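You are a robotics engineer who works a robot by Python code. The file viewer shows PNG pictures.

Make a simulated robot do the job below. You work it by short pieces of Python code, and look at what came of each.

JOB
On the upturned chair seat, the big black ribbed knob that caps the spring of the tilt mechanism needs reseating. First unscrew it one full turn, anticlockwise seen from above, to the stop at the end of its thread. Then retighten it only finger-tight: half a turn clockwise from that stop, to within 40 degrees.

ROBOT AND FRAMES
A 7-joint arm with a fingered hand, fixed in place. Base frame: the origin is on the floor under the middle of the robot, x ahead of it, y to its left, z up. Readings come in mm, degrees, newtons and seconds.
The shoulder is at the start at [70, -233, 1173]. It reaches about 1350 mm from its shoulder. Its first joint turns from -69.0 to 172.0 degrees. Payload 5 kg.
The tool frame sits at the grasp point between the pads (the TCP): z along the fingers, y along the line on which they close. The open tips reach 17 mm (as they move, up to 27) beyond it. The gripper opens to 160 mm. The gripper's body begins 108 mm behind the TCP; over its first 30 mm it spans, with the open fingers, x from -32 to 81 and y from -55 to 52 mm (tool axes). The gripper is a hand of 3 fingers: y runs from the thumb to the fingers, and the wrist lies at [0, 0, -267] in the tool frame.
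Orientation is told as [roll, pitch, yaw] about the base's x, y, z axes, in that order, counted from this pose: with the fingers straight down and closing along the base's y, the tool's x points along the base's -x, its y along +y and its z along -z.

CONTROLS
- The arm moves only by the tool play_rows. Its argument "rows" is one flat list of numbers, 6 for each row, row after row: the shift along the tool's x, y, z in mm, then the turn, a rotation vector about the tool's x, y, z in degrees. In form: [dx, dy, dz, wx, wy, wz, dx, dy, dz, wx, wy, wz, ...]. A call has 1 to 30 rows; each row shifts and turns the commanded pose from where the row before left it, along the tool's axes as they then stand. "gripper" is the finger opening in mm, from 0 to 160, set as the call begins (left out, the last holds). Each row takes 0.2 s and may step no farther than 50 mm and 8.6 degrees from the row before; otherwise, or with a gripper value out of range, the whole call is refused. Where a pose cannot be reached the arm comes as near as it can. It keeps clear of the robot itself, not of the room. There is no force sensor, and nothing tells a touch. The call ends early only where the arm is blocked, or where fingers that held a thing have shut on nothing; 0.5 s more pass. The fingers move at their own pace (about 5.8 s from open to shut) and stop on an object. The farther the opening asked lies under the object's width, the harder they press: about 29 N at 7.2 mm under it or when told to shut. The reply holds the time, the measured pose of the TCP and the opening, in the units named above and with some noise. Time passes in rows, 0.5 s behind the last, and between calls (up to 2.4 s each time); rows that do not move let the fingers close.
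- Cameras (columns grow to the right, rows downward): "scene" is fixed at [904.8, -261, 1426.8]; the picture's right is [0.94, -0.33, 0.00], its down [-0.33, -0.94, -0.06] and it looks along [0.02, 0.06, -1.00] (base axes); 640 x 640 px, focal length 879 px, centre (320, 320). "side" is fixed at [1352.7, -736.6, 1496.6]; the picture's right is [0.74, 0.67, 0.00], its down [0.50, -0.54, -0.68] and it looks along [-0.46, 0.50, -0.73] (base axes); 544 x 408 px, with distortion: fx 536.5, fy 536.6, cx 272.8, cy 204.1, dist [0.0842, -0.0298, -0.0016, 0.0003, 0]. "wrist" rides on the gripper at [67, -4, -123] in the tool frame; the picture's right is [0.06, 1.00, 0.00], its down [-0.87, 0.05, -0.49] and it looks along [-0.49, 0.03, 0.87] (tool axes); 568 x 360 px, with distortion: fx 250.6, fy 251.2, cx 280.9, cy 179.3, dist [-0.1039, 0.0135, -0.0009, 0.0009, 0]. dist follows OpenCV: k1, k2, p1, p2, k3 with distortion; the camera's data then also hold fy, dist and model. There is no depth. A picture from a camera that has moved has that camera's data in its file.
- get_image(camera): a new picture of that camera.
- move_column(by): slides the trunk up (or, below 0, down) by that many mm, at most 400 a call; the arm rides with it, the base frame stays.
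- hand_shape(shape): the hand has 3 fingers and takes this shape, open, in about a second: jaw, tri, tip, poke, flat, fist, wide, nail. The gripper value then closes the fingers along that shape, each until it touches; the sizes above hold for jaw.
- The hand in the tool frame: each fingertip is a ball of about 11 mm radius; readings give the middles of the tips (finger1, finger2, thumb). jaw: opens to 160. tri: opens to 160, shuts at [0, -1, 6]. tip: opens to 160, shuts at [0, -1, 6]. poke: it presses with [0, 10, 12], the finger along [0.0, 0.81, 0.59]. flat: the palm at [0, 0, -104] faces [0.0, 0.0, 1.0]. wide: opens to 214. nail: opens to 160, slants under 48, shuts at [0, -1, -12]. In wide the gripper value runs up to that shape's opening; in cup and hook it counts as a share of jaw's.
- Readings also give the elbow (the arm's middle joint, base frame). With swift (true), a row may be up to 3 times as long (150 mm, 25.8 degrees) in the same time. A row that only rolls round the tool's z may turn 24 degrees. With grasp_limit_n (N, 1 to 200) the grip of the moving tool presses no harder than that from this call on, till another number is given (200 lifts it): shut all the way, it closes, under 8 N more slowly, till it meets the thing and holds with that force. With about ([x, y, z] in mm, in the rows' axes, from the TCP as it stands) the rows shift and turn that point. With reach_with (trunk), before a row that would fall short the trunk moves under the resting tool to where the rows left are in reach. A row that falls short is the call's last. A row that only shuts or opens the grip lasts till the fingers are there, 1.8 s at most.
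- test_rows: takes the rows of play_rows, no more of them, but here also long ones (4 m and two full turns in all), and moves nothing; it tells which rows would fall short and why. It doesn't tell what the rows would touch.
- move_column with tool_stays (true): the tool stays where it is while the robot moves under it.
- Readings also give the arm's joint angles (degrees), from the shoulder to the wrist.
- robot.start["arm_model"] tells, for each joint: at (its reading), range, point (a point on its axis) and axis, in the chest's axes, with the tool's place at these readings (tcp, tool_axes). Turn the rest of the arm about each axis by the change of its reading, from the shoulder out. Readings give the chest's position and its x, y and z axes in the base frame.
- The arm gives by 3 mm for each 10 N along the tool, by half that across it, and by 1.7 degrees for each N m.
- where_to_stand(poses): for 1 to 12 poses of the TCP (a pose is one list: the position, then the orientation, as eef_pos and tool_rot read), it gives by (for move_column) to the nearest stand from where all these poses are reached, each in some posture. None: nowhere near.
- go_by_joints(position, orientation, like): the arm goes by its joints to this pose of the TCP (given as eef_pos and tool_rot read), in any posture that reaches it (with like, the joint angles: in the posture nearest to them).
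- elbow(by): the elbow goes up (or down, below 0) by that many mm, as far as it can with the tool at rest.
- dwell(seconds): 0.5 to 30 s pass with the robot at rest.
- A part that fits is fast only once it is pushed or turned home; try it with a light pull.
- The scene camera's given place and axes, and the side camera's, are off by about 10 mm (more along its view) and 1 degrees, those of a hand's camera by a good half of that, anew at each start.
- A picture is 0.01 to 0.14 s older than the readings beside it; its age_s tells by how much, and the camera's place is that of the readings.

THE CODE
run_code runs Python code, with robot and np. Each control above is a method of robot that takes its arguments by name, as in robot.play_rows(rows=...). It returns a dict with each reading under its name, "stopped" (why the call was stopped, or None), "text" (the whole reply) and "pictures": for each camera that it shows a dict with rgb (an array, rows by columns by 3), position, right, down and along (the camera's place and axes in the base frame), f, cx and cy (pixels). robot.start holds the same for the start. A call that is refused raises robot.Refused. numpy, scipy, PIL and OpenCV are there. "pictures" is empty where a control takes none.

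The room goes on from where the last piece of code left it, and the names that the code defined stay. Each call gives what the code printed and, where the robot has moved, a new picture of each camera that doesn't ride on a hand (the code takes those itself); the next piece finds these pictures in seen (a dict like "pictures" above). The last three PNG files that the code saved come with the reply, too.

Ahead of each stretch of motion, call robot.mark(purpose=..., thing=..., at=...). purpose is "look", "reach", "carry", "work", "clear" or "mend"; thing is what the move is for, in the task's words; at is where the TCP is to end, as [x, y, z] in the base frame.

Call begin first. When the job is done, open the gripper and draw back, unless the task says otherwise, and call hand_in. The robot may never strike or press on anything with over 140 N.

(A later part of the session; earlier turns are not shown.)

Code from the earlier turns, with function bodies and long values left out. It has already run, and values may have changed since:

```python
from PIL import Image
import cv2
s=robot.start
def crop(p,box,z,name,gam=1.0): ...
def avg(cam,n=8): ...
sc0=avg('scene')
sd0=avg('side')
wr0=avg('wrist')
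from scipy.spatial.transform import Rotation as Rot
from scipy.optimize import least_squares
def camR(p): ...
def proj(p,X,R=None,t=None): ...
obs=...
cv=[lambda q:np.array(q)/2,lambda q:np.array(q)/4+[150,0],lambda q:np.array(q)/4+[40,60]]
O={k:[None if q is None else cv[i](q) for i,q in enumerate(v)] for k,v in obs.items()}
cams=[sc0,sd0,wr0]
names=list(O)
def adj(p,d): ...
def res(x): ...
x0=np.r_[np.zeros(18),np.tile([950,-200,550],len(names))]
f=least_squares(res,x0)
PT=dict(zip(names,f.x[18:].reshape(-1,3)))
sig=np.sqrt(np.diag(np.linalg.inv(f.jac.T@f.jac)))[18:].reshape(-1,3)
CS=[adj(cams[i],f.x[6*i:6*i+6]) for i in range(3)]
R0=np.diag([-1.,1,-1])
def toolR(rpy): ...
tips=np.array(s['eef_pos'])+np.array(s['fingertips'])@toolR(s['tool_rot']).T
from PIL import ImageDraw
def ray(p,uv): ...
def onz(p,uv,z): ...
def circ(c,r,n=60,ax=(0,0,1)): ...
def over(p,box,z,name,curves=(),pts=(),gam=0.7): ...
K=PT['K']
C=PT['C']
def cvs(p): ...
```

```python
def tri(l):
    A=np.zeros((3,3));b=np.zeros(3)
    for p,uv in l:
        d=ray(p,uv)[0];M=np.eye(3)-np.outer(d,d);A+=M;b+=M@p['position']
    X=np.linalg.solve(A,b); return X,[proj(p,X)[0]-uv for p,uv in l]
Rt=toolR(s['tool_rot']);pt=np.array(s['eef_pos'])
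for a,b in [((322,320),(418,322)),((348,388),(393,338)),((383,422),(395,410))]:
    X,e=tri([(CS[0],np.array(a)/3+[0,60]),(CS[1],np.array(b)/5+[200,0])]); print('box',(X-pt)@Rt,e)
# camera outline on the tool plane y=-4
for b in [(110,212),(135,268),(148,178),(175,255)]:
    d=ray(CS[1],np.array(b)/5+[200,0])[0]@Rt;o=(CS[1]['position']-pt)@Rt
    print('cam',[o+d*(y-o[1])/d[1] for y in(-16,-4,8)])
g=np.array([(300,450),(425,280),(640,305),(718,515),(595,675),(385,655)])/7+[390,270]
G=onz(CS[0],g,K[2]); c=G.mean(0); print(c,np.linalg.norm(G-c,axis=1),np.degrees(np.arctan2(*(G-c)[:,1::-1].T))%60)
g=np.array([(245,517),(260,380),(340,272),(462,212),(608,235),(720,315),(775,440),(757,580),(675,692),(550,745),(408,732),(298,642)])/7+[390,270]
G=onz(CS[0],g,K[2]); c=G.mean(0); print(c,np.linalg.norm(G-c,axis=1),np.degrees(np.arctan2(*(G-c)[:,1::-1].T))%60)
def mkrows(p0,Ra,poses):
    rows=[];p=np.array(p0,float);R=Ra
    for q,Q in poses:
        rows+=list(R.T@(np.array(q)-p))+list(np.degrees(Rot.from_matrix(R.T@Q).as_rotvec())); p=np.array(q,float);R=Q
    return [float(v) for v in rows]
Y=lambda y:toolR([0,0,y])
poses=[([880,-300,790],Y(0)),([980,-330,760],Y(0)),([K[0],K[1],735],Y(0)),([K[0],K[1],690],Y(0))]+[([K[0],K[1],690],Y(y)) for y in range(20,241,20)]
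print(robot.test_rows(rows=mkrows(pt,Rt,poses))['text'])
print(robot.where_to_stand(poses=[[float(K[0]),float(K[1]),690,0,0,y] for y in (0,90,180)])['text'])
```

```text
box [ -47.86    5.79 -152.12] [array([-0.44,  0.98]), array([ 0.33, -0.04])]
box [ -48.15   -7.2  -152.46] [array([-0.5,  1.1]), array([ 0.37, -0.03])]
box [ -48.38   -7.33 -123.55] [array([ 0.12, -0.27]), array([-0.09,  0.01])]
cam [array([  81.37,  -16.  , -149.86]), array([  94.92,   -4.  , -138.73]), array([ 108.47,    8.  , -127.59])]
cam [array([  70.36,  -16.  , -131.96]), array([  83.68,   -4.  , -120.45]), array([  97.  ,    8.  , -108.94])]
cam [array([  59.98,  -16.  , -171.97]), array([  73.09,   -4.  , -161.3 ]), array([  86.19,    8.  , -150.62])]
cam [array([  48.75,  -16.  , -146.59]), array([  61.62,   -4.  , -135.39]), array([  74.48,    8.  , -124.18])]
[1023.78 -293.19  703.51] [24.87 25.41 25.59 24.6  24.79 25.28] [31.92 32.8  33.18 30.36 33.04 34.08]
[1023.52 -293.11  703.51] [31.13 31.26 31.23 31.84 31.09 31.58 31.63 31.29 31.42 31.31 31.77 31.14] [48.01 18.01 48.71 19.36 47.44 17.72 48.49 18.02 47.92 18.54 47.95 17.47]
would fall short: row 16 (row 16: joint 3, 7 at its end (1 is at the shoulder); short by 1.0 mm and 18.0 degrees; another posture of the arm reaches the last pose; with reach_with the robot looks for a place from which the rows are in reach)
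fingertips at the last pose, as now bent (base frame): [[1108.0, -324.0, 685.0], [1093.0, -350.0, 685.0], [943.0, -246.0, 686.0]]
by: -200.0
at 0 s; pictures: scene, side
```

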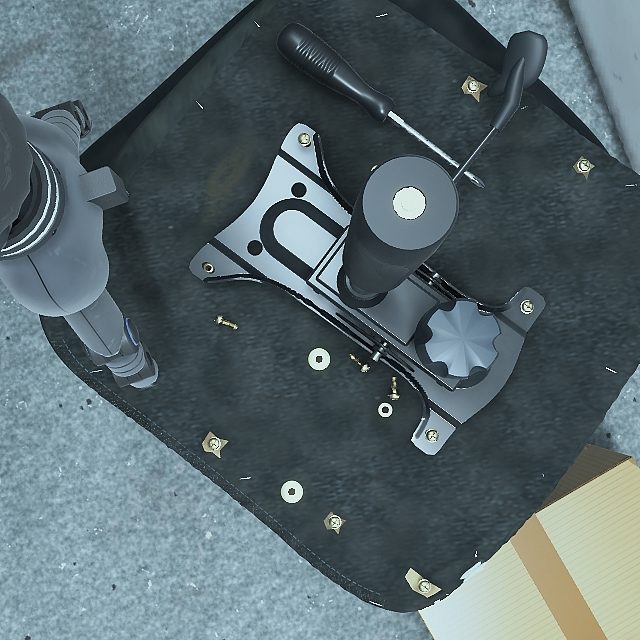

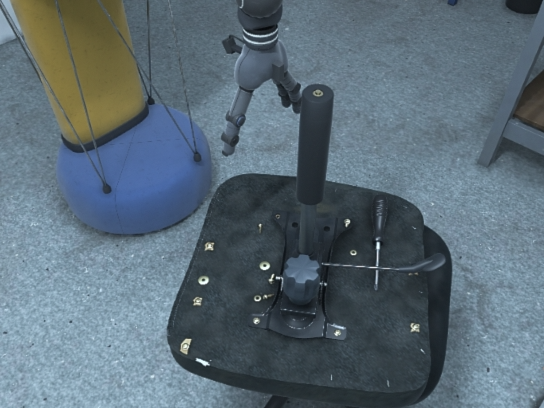

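```python
K=np.array([1023.5,-293.2,703.5])
am=s['arm_model'];CP=np.array(s['chest position']);CA=np.array(s['chest axes']).T
def fk(q,CP=CP,CA=CA):
    R=np.eye(3);t=np.zeros(3);P=[]
    for i in range(7):
        a=np.array(am['axis'][i]);p=np.array(am['point'][i]);P.append(R@p+t)
        Ri=Rot.from_rotvec(a/np.linalg.norm(a)*np.radians(q[i]-am['at'][i])).as_matrix()
        t=R@(p-Ri@p)+t;R=R@Ri
    return CP+np.array(P)@CA.T,CP+CA@(R@np.array(am['tcp'])+t),CA@R@np.array(am['tool_axes']).T
print(fk(am['at']))
rg=np.array(am['range'])
for j3 in(-80,-100,-120,-146):
    def r_(q):
        P,t,R=fk(q);return np.r_[t-[K[0],K[1],690+8],500*Rot.from_matrix(R.T@Y(3)).as_rotvec(),q[2]-j3]
    g=least_squares(r_,np.clip(am['at'],rg[:,0]+.1,rg[:,1]-.1),bounds=rg.T);P,_,_=fk(g.x)
    L=P[3]+np.linspace(0,1,100)[:,None]*(P[4]-P[3]);dr=np.maximum(np.linalg.norm(L[:,:2]-C[:2],axis=1)-25,0)
    print(g.x,round(g.cost,1),P[3],P[4],np.hypot(dr,np.maximum(L[:,2]-C[2],0)).min())
def bez(P,n,ease=True):
    P=np.array(P,float);t=np.linspace(0,1,400)[:,None]
    B=(1-t)**3*P[0]+3*t*(1-t)**2*P[1]+3*t*t*(1-t)*P[2]+t**3*P[3]
    L=np.r_[0,np.cumsum(np.linalg.norm(np.diff(B,axis=0),axis=1))]
    u=prof(n); return np.c_[[np.interp(u*L[-1],L,B[:,i]) for i in range(3)]].T
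def prof(n,k=3):
    w=np.minimum(np.minimum(np.arange(1,n+1),np.arange(n,0,-1)),k); return np.cumsum(w)/w.sum()
path=bez([pt,[820,-290,802],[945,-395,772],[1022,-324,745]],17)
for i,q in enumerate(path):
    op=max(84,160-27*0.2*i); d=np.abs(C[:2]-q[:2])-[48,op/2+35]
    print(q,round(np.linalg.norm(np.maximum(d,0))-25))
poses=[(q,Y(3*u)) for q,u in zip(path,prof(17))]
print(robot.test_rows(rows=mkrows(pt,Rt,poses))['text'])
```

```text
(array([[  69.48, -144.92, 1172.79],
       [  69.46, -232.92, 1172.79],
       [ 211.23, -322.6 , 1188.27],
       [ 562.37, -500.39, 1220.87],
       [ 775.83, -134.39, 1178.33],
       [ 782.56, -137.47, 1084.38],
       [ 782.78, -137.69, 1029.38]]), array([ 783.62, -138.17,  817.66]), array([[-1.,  0.,  0.],
       [ 0.,  1., -0.],
       [-0., -0., -1.]]))
[ 82.34  19.   -87.06  34.85 -84.    -4.48  12.42] 29.1 [ 608.1  -380.25 1102.24] [1024.06 -300.93 1057.25] 82.31985550611235
[  85.91   18.89 -100.     37.53  -79.97    6.56   16.56] 0.0 [ 610.96 -379.68 1127.41] [1019.9  -283.07 1058.34] 69.95451664891851
[  91.85   18.06 -120.     43.43  -70.09   22.19   25.84] 0.0 [ 613.82 -376.04 1171.48] [1006.33 -262.03 1051.98] 48.98595237577854
[  99.95   14.27 -146.     52.05  -48.29   38.28   44.76] 0.0 [ 616.05 -351.01 1236.87] [ 980.27 -253.97 1038.7 ] 26.925456369349458
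[ 790.24 -149.55  813.26] 108
[ 794.26 -164.92  811.86] 104
[ 801.59 -187.55  809.5 ] 97
[ 810.45 -209.6   806.82] 88
[ 820.83 -230.93  803.8 ] 78
[ 832.7  -251.41  800.43] 66
[ 846.07 -270.87  796.71] 52
[ 860.96 -289.12  792.6 ] 37
[ 877.42 -305.85  788.08] 21
[ 895.5  -320.68  783.09] 7
[ 915.22 -333.01  777.6 ] 6
[ 936.51 -341.99  771.57] 17
[ 959.02 -346.46  765.02] 24
[ 981.81 -345.13  758.14] 25
[1003.3  -337.4   751.32] 20
[1016.13 -329.    747.03] 12
[1022. -324.  745.] 7
every row is in reach
fingertips at the last pose, as now bent (base frame): [[1001.0, -234.0, 739.0], [1031.0, -232.0, 739.0], [1026.0, -415.0, 742.0]]
at 0 s; pictures: scene, side
```

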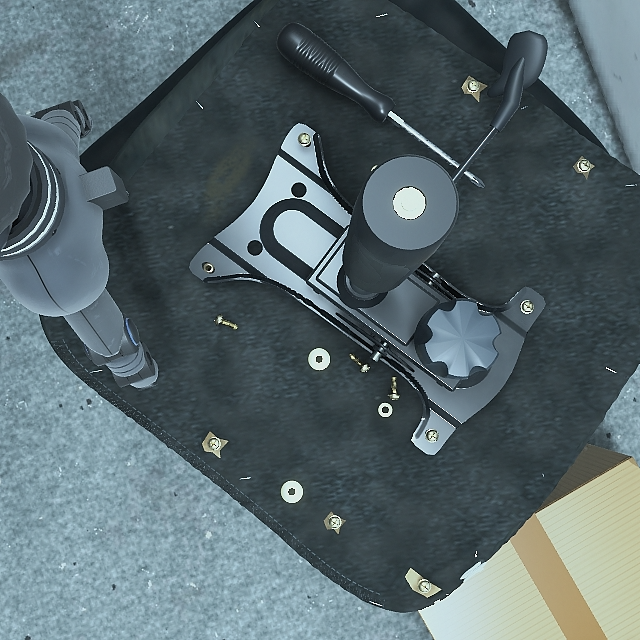

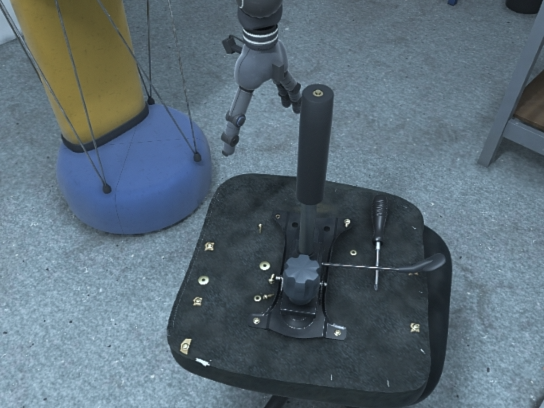

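```python
path=bez([pt,[808,-310,802],[930,-412,772],[1025,-322,742]],18)
print([round(np.linalg.norm(np.maximum(np.abs(C[:2]-q[:2])-[48,max(84,160-27*0.2*i)/2+35],0))-25) for i,q in enumerate(path)])
poses=[(q,Y(3*u)) for q,u in zip(path,prof(18))]
cmd=[pt.copy(),Y(0)]
def go(poses,**k):
    global last
    last=robot.play_rows(rows=mkrows(cmd[0],cmd[1],poses),**k)
    cmd[0]=np.array(poses[-1][0],float);cmd[1]=poses[-1][1]
    print(last['text'],last['stopped']);return last
robot.mark(purpose='reach',thing='big black ribbed knob',at=[1025,-322,742])
r1=go(poses,gripper=84)
sc1=avg('scene'); sd1=avg('side'); wr1=avg('wrist')
DX=f.x[:18].reshape(3,6).copy()
def tipsof(r): return np.array(r['eef_pos'])+np.array(r['fingertips'])@toolR(r['tool_rot']).T
tips=tipsof(r1)
a,b,c=adj(sc1,DX[0]),adj(sd1,DX[1]),adj(wr1,DX[2])
over(a,(0,0,640,640),2,'a.png',cvs(a))
over(b,(200,0,420,350),5,'b.png',cvs(b))
over(c,(0,0,568,360),3,'c.png',cvs(c)[:2]+cvs(c)[4:],pts=[PT[n] for n in names if n!='C'])
```

```text
[109, 106, 102, 95, 87, 77, 66, 52, 37, 25, 21, 26, 33, 34, 31, 20, 10, 6]
clock: 4.8
eef_pos: [1023.5, -320.6, 742.8]
tool_rot: [-0.1, 0.1, 2.8]
grip_width: 84.4
shape: jaw
fingertips: [[15.0, 52.2, 5.4], [-15.0, 52.8, 6.5], [-1.0, -53.9, 5.0]]
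joint angles: [97.0, 20.6, -123.6, 48.4, -70.0, 24.9, 27.6]
elbow: [602.7, -402.0, 1216.1]
joints allow a turn about the tool's z of: [150.0, -210.0]
trunk travel left (down, up): [-563.0, 377.0]
chest position: [7.6, -4.2, 1173.1]
chest axes: [[1.0, 0.0001, -0.0058], [-0.0001, 1.0, 0.0036], [0.0058, -0.0036, 1.0]] None
at 5 s; pictures: scene, side, a.png, b.png, c.png
```

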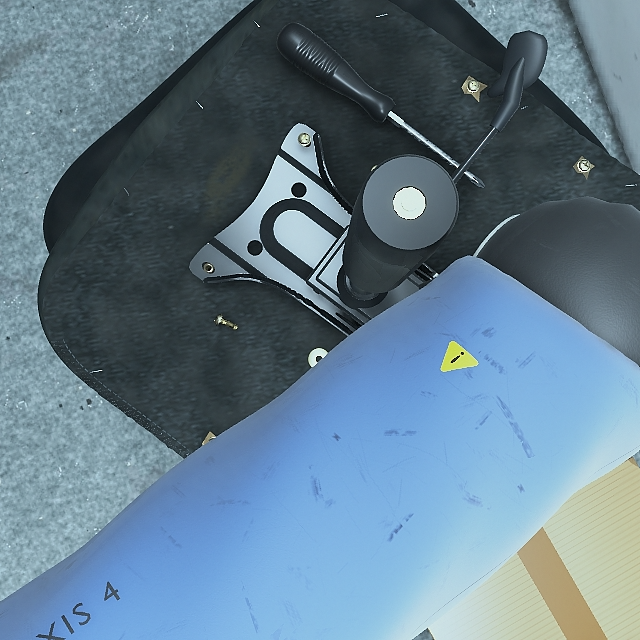

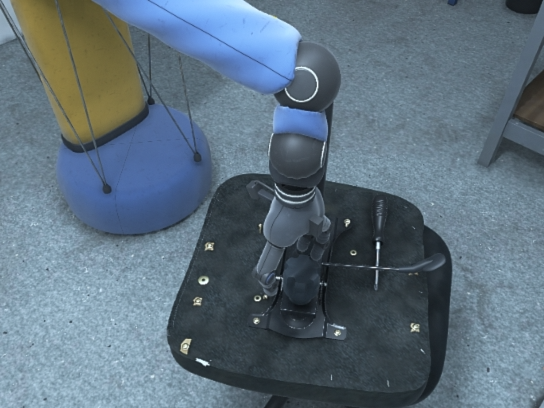

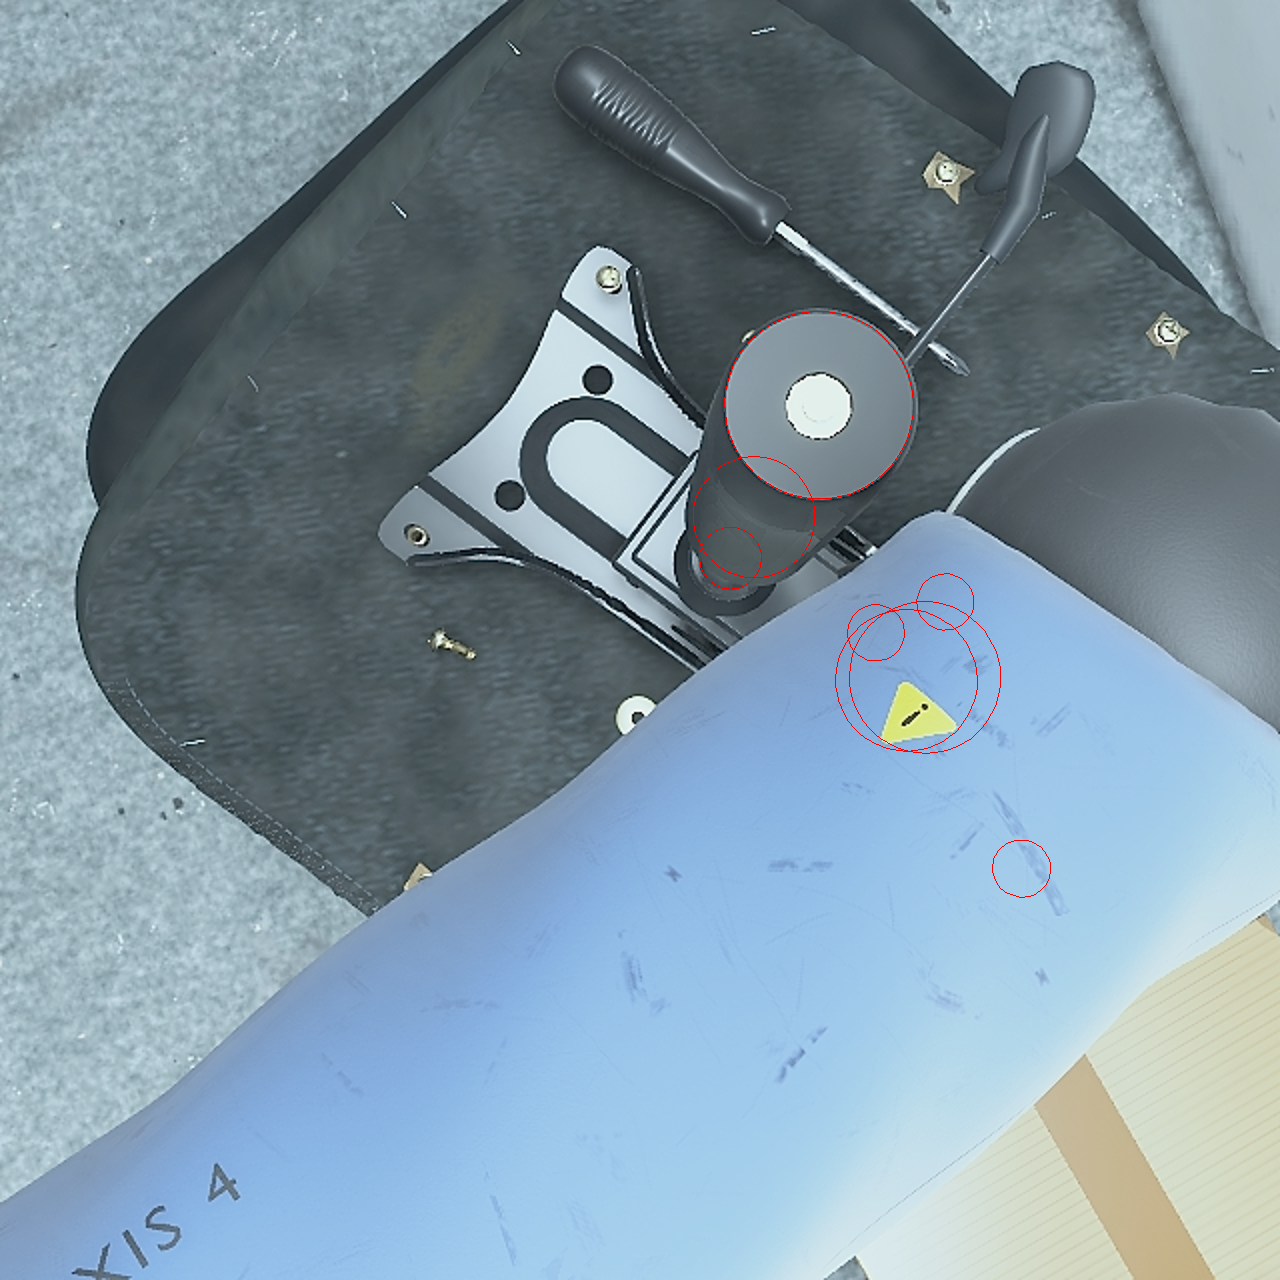

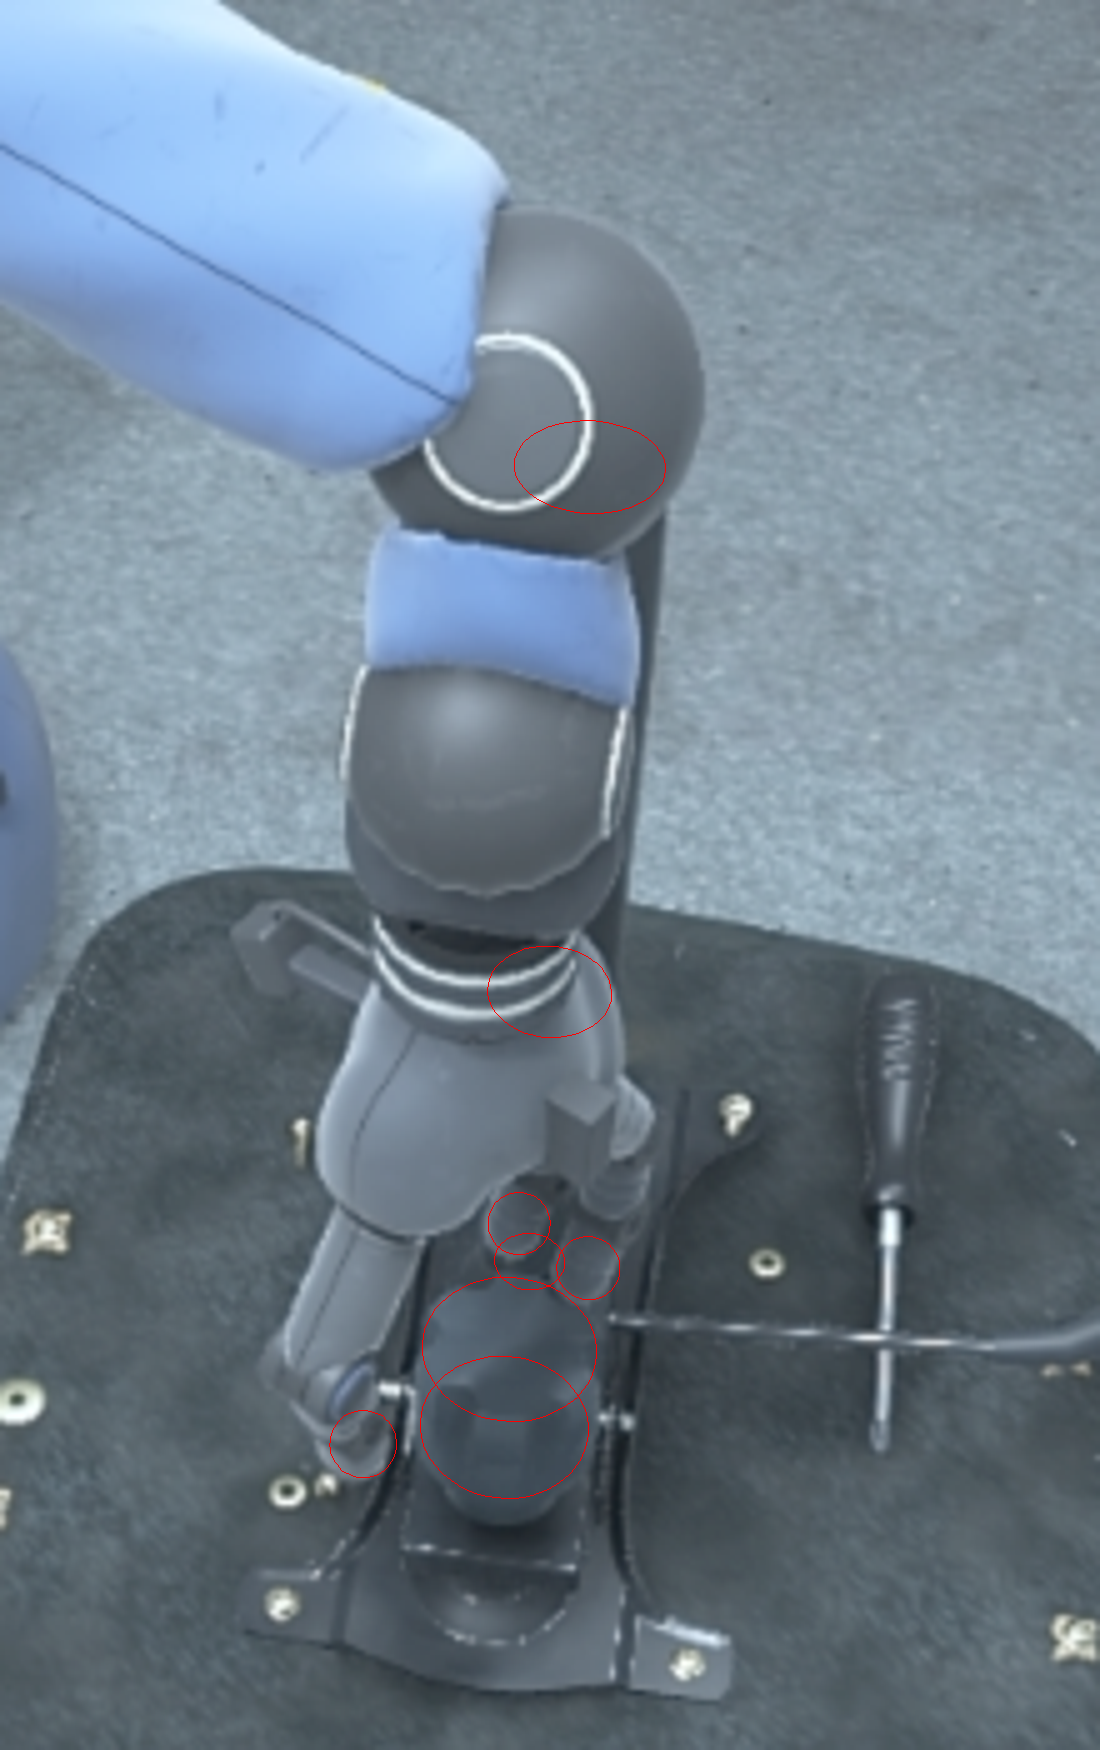

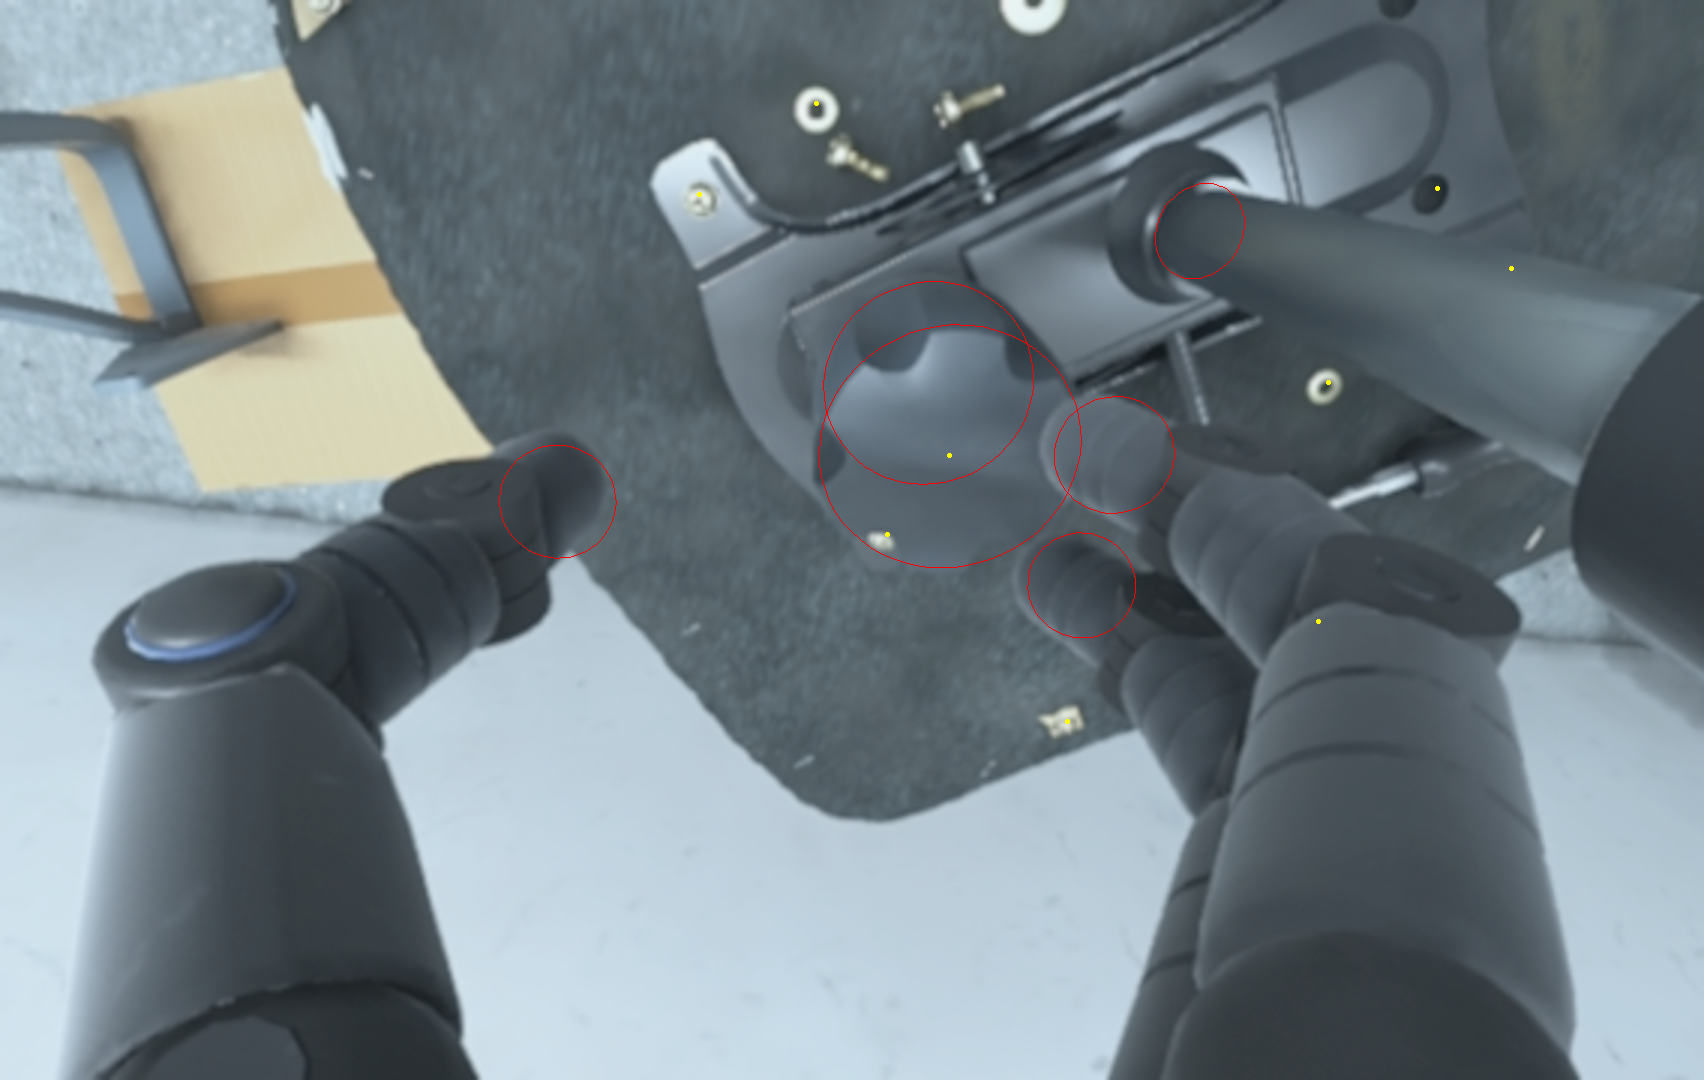

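```python
X,e=tri([(CS[0],np.array((397,815))/3+[0,60]),(CS[1],np.array((205,600))/5+[200,0])]); print('thumb knuckle',(X-pt)@Rt,e)
R1=toolR(r1['tool_rot']);p1=np.array(r1['eef_pos'])
def onx(p,uv,x,R=R1,t=p1):
    d=ray(p,uv)[0]@R;o=(p['position']-t)@R;return o+d*(x-o[0])/d[0]
for n,uv,xs in [('th disc c',(210,612),(10,14,18)),('th disc out',(94,660),(10,14)),('th disc in',(335,590),(10,14)),('f disc c',(1415,578),(23,26,29)),('f disc out',(1521,620),(23,26,29)),('f disc in',(1315,548),(23,26,29)),('f dist c',(1232,440),(23,26)),('f dist out',(1290,465),(23,26)),('f base out',(1575,1040),(15,)),('th base out',(62,1070),(0,))]:
    print(n,[onx(c,np.array(uv)/3,x) for x in xs])
print('side thumb out',[onx(b,np.array((260,1360))/5+[200,0],x) for x in (8,11,14)])
P,t,R=fk(r1['joint angles'],np.array(r1['chest position']),np.array(r1['chest axes']).T);print(P,t)
print(proj(b,P[4:])*5-[1000,0],proj(a,P[4:])*2)
for dz in (0,50,80,110,130):
  for j5 in(-70,-76,-82):
    def r_(q):
        P,t,R=fk(q,CP+[0,0,dz]);return np.r_[t-[K[0]-3,K[1],690+4],500*Rot.from_matrix(R.T@Y(3)).as_rotvec(),q[4]-j5]
    g=least_squares(r_,r1['joint angles'],bounds=rg.T);P,_,_=fk(g.x,CP+[0,0,dz])
    L=P[3]+np.linspace(0,1,100)[:,None]*(P[4]-P[3]);dr=np.maximum(np.linalg.norm(L[:,:2]-C[:2],axis=1)-24,0)
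    print(dz,g.x,round(g.cost,1),P[3],P[4],np.hypot(dr,np.maximum(L[:,2]-C[2],0)).min().round())
crop(sd1,(235,160,345,320),9,'a.png',0.6)
```

```text
thumb knuckle [-14.39 -70.81 -59.41] [array([-0.09,  0.17]), array([0.07, 0.  ])]
th disc c [array([ 10.  , -81.23, -51.17]), array([ 14.  , -75.76, -56.29]), array([ 18. , -70.3, -61.4])]
th disc out [array([ 10.  , -88.99, -62.22]), array([ 14.  , -82.98, -66.57])]
th disc in [array([ 10.  , -67.45, -44.4 ]), array([ 14.  , -62.94, -49.99])]
f disc c [array([ 23.  ,  73.5 , -48.69]), array([ 26.  ,  68.34, -53.82]), array([ 29.  ,  63.19, -58.95])]
f disc out [array([ 23.  ,  82.26, -57.54]), array([ 26.  ,  76.51, -62.07]), array([ 29.  ,  70.76, -66.6 ])]
f disc in [array([ 23.  ,  62.97, -42.08]), array([ 26.  ,  58.53, -47.66]), array([ 29.  ,  54.08, -53.23])]
f dist c [array([23.  , 69.47, -3.46]), array([ 26.  ,  64.59, -11.64])]
f dist out [array([ 23.  ,  75.23, -13.35]), array([ 26.  ,  69.95, -20.87])]
f base out [array([  15.  ,   54.87, -101.75])]
th base out [array([   0.  ,  -63.27, -101.3 ])]
side thumb out [array([  8.  , -92.15, -77.77]), array([ 11.  , -88.96, -71.45]), array([ 14.  , -85.78, -65.13])]
[[  71.72 -145.4  1173.62]
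 [  71.73 -233.4  1173.6 ]
 [ 228.28 -292.64 1192.64]
 [ 607.08 -401.53 1217.83]
 [ 999.46 -282.6  1102.84]
 [1019.84 -317.16 1017.57]
 [1019.97 -317.46  962.56]] [1020.58 -318.3   750.85]
[[527.06 349.62]
 [487.08 712.82]
 [480.11 861.38]] [[1140.4   613.79]
 [1170.21  746.73]
 [1107.32  744.54]]
0 [  91.64   18.52 -119.47   44.25  -70.     21.43   26.14] 0.0 [ 612.68 -380.28 1169.68] [1003.73 -263.14 1048.44] 47.0
0 [  88.21   19.2  -108.4    40.98  -76.     13.07   20.66] 0.0 [ 610.92 -383.95 1143.92] [1011.95 -273.69 1052.52] 59.0
0 [ 83.96  19.39 -93.71  37.08 -82.     1.1   14.95] 0.0 [ 608.39 -384.01 1113.2 ] [1019.95 -291.49 1054.94] 75.0
50 [  86.84   17.39 -115.66   39.45  -70.     18.17   22.97] 0.0 [ 613.78 -368.47 1176.31] [1007.63 -266.79 1050.26] 52.0
50 [  83.24   17.74 -102.8    35.53  -76.      8.18   16.52] 0.0 [ 610.75 -369.14 1150.18] [1016.03 -280.57 1054.  ] 66.0
50 [ 78.49  17.4  -83.51  30.59 -82.    -8.12   9.  ] 0.0 [ 606.38 -365.21 1117.74] [1023.28 -306.23 1054.01] 85.0
80 [  83.9    16.26 -113.31   35.63  -70.     16.41   20.5 ] 0.0 [ 613.59 -356.99 1179.61] [1009.89 -268.8  1051.12] 54.0
80 [ 80.21  16.29 -98.7   31.   -76.     4.83  13.02] 0.0 [ 609.97 -354.76 1153.67] [1018.32 -285.59 1054.63] 70.0
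80 [ 74.56  15.39 -71.14  24.62 -82.   -19.24   2.41] 0.0 [ 603.74 -347.62 1117.81] [1023.44 -324.12 1049.7 ] 97.0
110 [  80.92   14.59 -110.93   30.72  -70.     14.9    17.4 ] 0.0 [ 612.76 -340.37 1182.27] [1012.06 -270.51 1051.79] 56.0
110 [ 77.12  14.06 -93.21  24.62 -76.     0.5    7.98] 0.0 [ 608.96 -332.91 1157.21] [1020.36 -292.41 1054.96] 74.0
110 [ 70.58  13.34 -53.48  19.14 -79.97 -35.31  -6.62] 2.3 [ 598.84 -333.1  1119.84] [1016.47 -347.54 1037.89] 111.0
130 [  78.89   12.97 -109.43   26.4   -70.     14.2    14.81] 0.0 [ 611.87 -324.43 1183.44] [1013.44 -271.2  1052.08] 57.0
130 [ 74.94  11.53 -86.62  17.64 -76.    -4.71   2.09] 0.0 [ 608.65 -308.41 1159.97] [1021.2  -300.91 1054.64] 79.0
130 [ 71.52  12.12 -61.93  16.05 -77.57 -27.27  -6.62] 10.7 [ 602.44 -318.38 1143.24] [1016.43 -336.22 1045.08] 103.0
at 5 s; pictures: a.png
```

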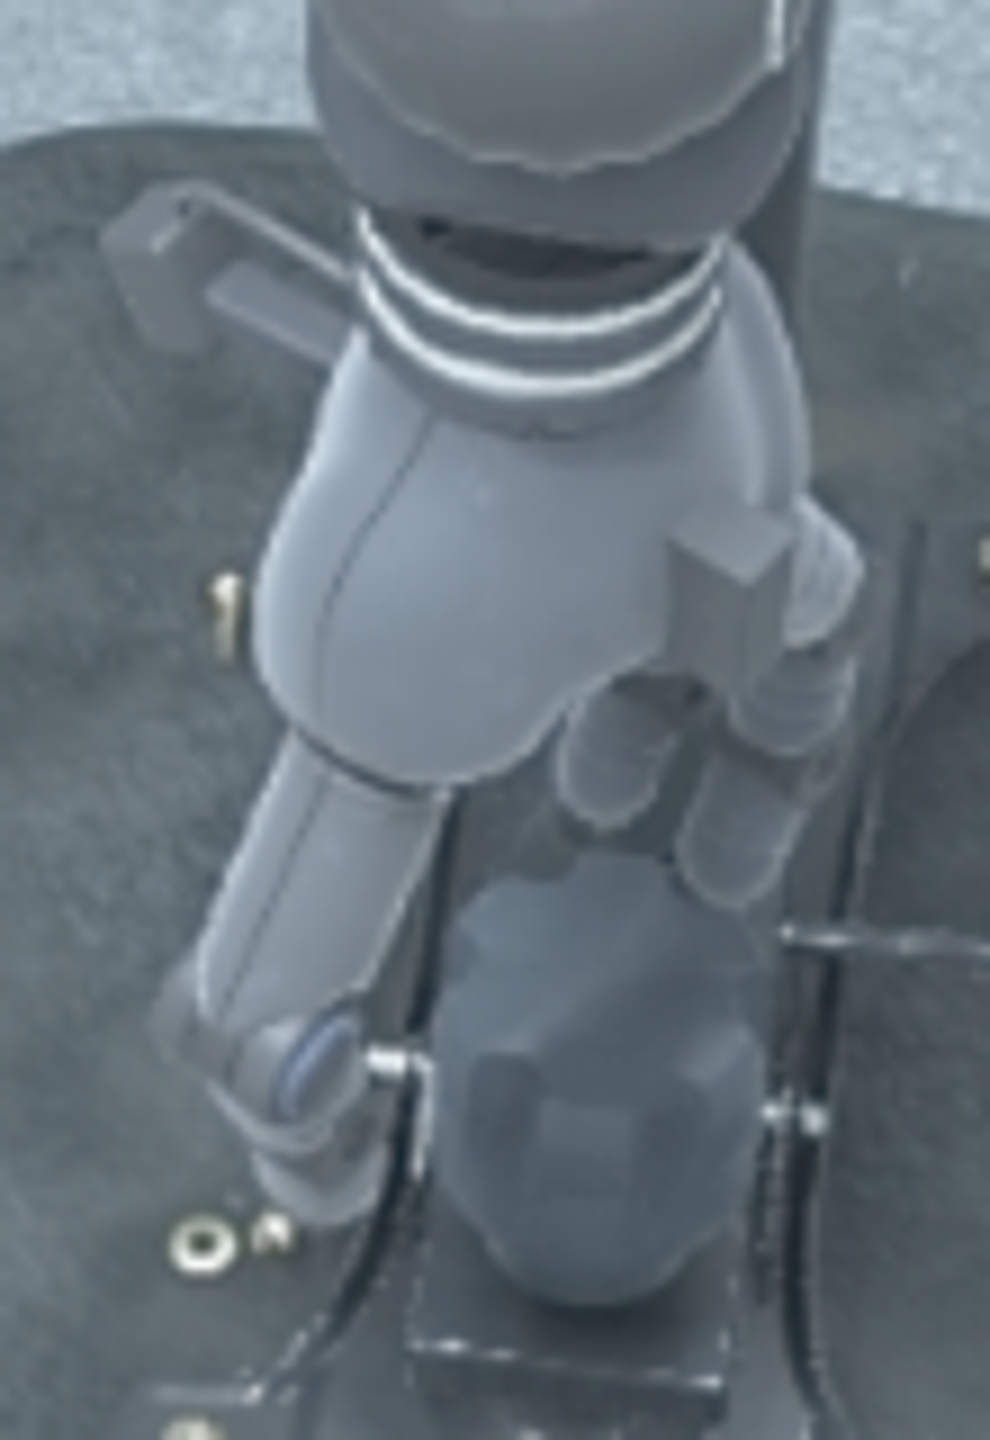

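```python
def jac(q,CP=CP):
    P,t,R=fk(q,CP);J=np.zeros((6,7))
    for i in range(7):
        d=np.array(q,float);d[i]+=1e-3;_,t2,R2=fk(d,CP)
        J[:3,i]=(t2-t)/1e-3;J[3:,i]=300*Rot.from_matrix(R2@np.linalg.inv(R)).as_rotvec()/1e-3
    return J,t,R
def follow(q,poses,off=np.array([-3,2,8.])):
    q=np.array(q,float);out=[]
    for p,Q in poses:
        for it in range(12):
            J,t,R=jac(q);e=np.r_[np.array(p)+off-t,300*Rot.from_matrix(Q@R.T).as_rotvec()];q=q+0.5*np.linalg.pinv(J)@e
        out.append(q.copy())
    return np.array(out)
def armgap(q,CP=CP,CA=CA,off=np.array([-3,2,8.])):
    P,_,_=fk(q,CP,CA);P=P-off*0
    u=np.linspace(0,1,100)[:,None]
    L=np.r_[P[3]+u*(P[4]-P[3]),P[4]+u*(P[5]-P[4])];dr=np.maximum(np.linalg.norm(L[:,:2]-C[:2],axis=1)-24,0)
    d=np.hypot(dr,np.maximum(L[:,2]-C[2],0));return round(d[:100].min()),round(d[100:].min())
print(follow(am['at'],poses)[[3,8,12,-1]])
pp=[(p1+(np.array([K[0],K[1],692])-p1)*u,Y(3+60*u)) for u in np.linspace(0,1,10)]+[([K[0],K[1],692],Y(y)) for y in range(73,194,10)]
Q=follow(r1['joint angles'],pp)
for q in Q[[0,9,15,-1]]:print(q,armgap(q))
# knuckle clearance to the thin column (r 14) by yaw
def handgap(p,yaw):
    l=((np.array([C[0],C[1],p[2]])-p)@Y(yaw))[:2]
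    bx=lambda x,y0,y1:np.hypot(max(abs(l[0])-x,0),max(y0-l[1],l[1]-y1,0))
    return np.round([bx(26,40,79)-14,bx(14,-86,-40)-14,bx(28,-55,52)-24.5,np.hypot(max(30-l[0],l[0]-92,0),max(abs(l[1]+4)-15,0))-24.5])
for y in (3,33,53,58,63,68,123,183,188,193,198):print(y,handgap(np.array([K[0],K[1],692]),y))
```

```text
[[  96.62   37.13  -99.95   95.63  -83.56    4.66   57.75]
 [  96.23   40.11 -102.59   84.47  -81.92    5.56   42.73]
 [  94.72   34.57 -105.35   66.37  -79.9     8.61   29.79]
 [  91.92   21.15 -109.06   42.27  -78.74   14.72   19.28]]
[  96.84   20.19 -123.88   47.34  -70.13   25.73   26.78] (100, 82)
[  97.92   16.14 -137.78   50.48  -56.35   33.53  -21.59] (33, 29)
[ 102.45   12.66 -153.27   55.27  -39.71   41.11  -67.81] (27, 25)
[ 105.84    7.1  -170.79   58.98  -15.62   45.94 -118.67] (40, 38)
3 [  8. 112.  11.  45.]
33 [  1. 120.  18.  63.]
53 [ -3. 116.  12.  74.]
58 [  0. 114.  11.  77.]
63 [  6. 112.  11.  80.]
68 [ 13. 110.  11.  82.]
123 [ 64.  76.  42. 100.]
183 [109.  20.   8.  75.]
188 [112.  13.   8.  72.]
193 [114.   5.   9.  69.]
198 [117.  -2.  11.  66.]
at 5 s; pictures: none, as the robot has not moved
```

```python
def lean(m,d): # wrist leans m degrees toward base direction d
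    return Rot.from_rotvec(np.radians(m)*np.array([-np.sin(np.radians(d)),np.cos(np.radians(d)),0])).as_matrix()
CP1=np.array(r1['chest position']);CA1=np.array(r1['chest axes']).T
def ik5(p,Q,j5=-70,dz=0):
    def r_(q):
        P,t,R=fk(q,CP1+[0,0,dz],CA1);return np.r_[t-np.array(p)-[-3,2,8],500*Rot.from_matrix(R.T@Q).as_rotvec(),q[4]-j5]
    g=least_squares(r_,r1['joint angles'],bounds=rg.T);return g.x,g.cost
for dz in (0,80):
  for m in (0,4,7,10):
    o=[]
    for d in range(180,331,30):
        q,cst=ik5([K[0],K[1],690],lean(m,d)@Y(120),dz=dz);o.append((d,armgap(q,CP1+[0,0,dz],CA1),round(q[2]),round(fk(q,CP1+[0,0,dz],CA1)[0][3][2]))+(('X',) if cst>1 else ()))
    print(dz,m,o)
```

```text
0 0 [(180, (49, 44), -119, 1174), (210, (49, 44), -119, 1174), (240, (49, 44), -119, 1174), (270, (49, 44), -119, 1174), (300, (49, 44), -119, 1174), (330, (49, 44), -119, 1174)]
0 4 [(180, (55, 46), -111, 1164), (210, (63, 55), -110, 1161), (240, (66, 61), -112, 1162), (270, (65, 62), -116, 1166), (300, (58, 57), -121, 1170), (330, (49, 50), -126, 1172)]
0 7 [(180, (60, 49), -105, 1151), (210, (75, 66), -104, 1145), (240, (82, 76), -106, 1150), (270, (78, 76), -113, 1159), (300, (64, 66), -123, 1165), (330, (44, 52), -133, 1163)]
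0 10 [(180, (67, 52), -100, 1135), (210, (89, 76), -97, 1126), (240, (98, 92), -101, 1136), (270, (91, 90), -111, 1153), (300, (68, 73), -126, 1159), (330, (30, 54), -142, 1141)]
80 0 [(180, (56, 50), -113, 1184), (210, (56, 50), -113, 1184), (240, (56, 50), -113, 1184), (270, (56, 50), -113, 1184), (300, (56, 50), -113, 1184), (330, (56, 50), -113, 1184)]
80 4 [(180, (64, 53), -103, 1172), (210, (72, 62), -102, 1170), (240, (75, 68), -105, 1173), (270, (72, 68), -110, 1178), (300, (63, 63), -116, 1180), (330, (52, 55), -123, 1179)]
80 7 [(180, (70, 54), -96, 1157), (210, (85, 71), -94, 1153), (240, (91, 83), -98, 1161), (270, (85, 82), -107, 1173), (300, (65, 70), -120, 1174), (330, (34, 50), -135, 1152)]
80 10 [(180, (78, 52), -88, 1136), (210, (100, 76), -86, 1131), (240, (108, 95), -92, 1147), (270, (98, 96), -105, 1167), (300, (60, 71), -126, 1159), (330, (20, 43), -147, 1137, 'X')]
at 5 s; pictures: none, as the robot has not moved
```

```python
LN=lambda u=1:lean(5*u,238)
pa=cmd[0].copy();pb=np.array([1029,-315,727.])
poses=[(pa+(pb-pa)*u,LN(u)@Y(3+60*u)) for u in prof(9,2)]
print([handgap(q,3+60*u)[0] for (q,_),u in zip(poses,prof(9,2))])
robot.mark(purpose='reach',thing='big black ribbed knob',at=[1023.5,-293,690])
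r2=go(poses,gripper=80)
def gapr(r): return armgap(r['joint angles'],np.array(r['chest position']),np.array(r['chest axes']).T)
print(gapr(r2))
def look(r,n=6):
    global tips
    tips=tipsof(r)
    a,b,c=adj(avg('scene',1),DX[0]),adj(avg('side',n),DX[1]),avg('wrist',n)
    over(b,(200,0,420,350),4,'b.png',cvs(b))
    over(c,(0,0,568,360),3,'c.png',cvs(c)[:1]+cvs(c)[4:],pts=[PT[n] for n in names if n!='C'])
    return a,b,c
L2=look(r2)
```

```text
[np.float64(22.0), np.float64(23.0), np.float64(25.0), np.float64(25.0), np.float64(23.0), np.float64(20.0), np.float64(20.0), np.float64(24.0), np.float64(27.0)]
clock: 7.1
eef_pos: [1026.6, -314.2, 728.5]
tool_rot: [-0.5, -5.2, 63.0]
grip_width: 79.1
shape: jaw
fingertips: [[14.1, 49.6, 6.5], [-14.7, 49.7, 6.3], [1.0, -52.4, 5.2]]
joint angles: [97.9, 23.1, -126.3, 53.3, -61.1, 26.9, -27.6]
elbow: [597.1, -426.5, 1222.9]
joints allow a turn about the tool's z of: [220.0, -160.0]
trunk travel left (down, up): [-563.0, 377.0]
chest position: [7.6, -4.4, 1173.4]
chest axes: [[1.0, 0.0001, -0.0058], [-0.0001, 1.0, 0.0037], [0.0058, -0.0037, 1.0]] None
(95, 85)
at 7 s; pictures: scene, side, b.png, c.png
```

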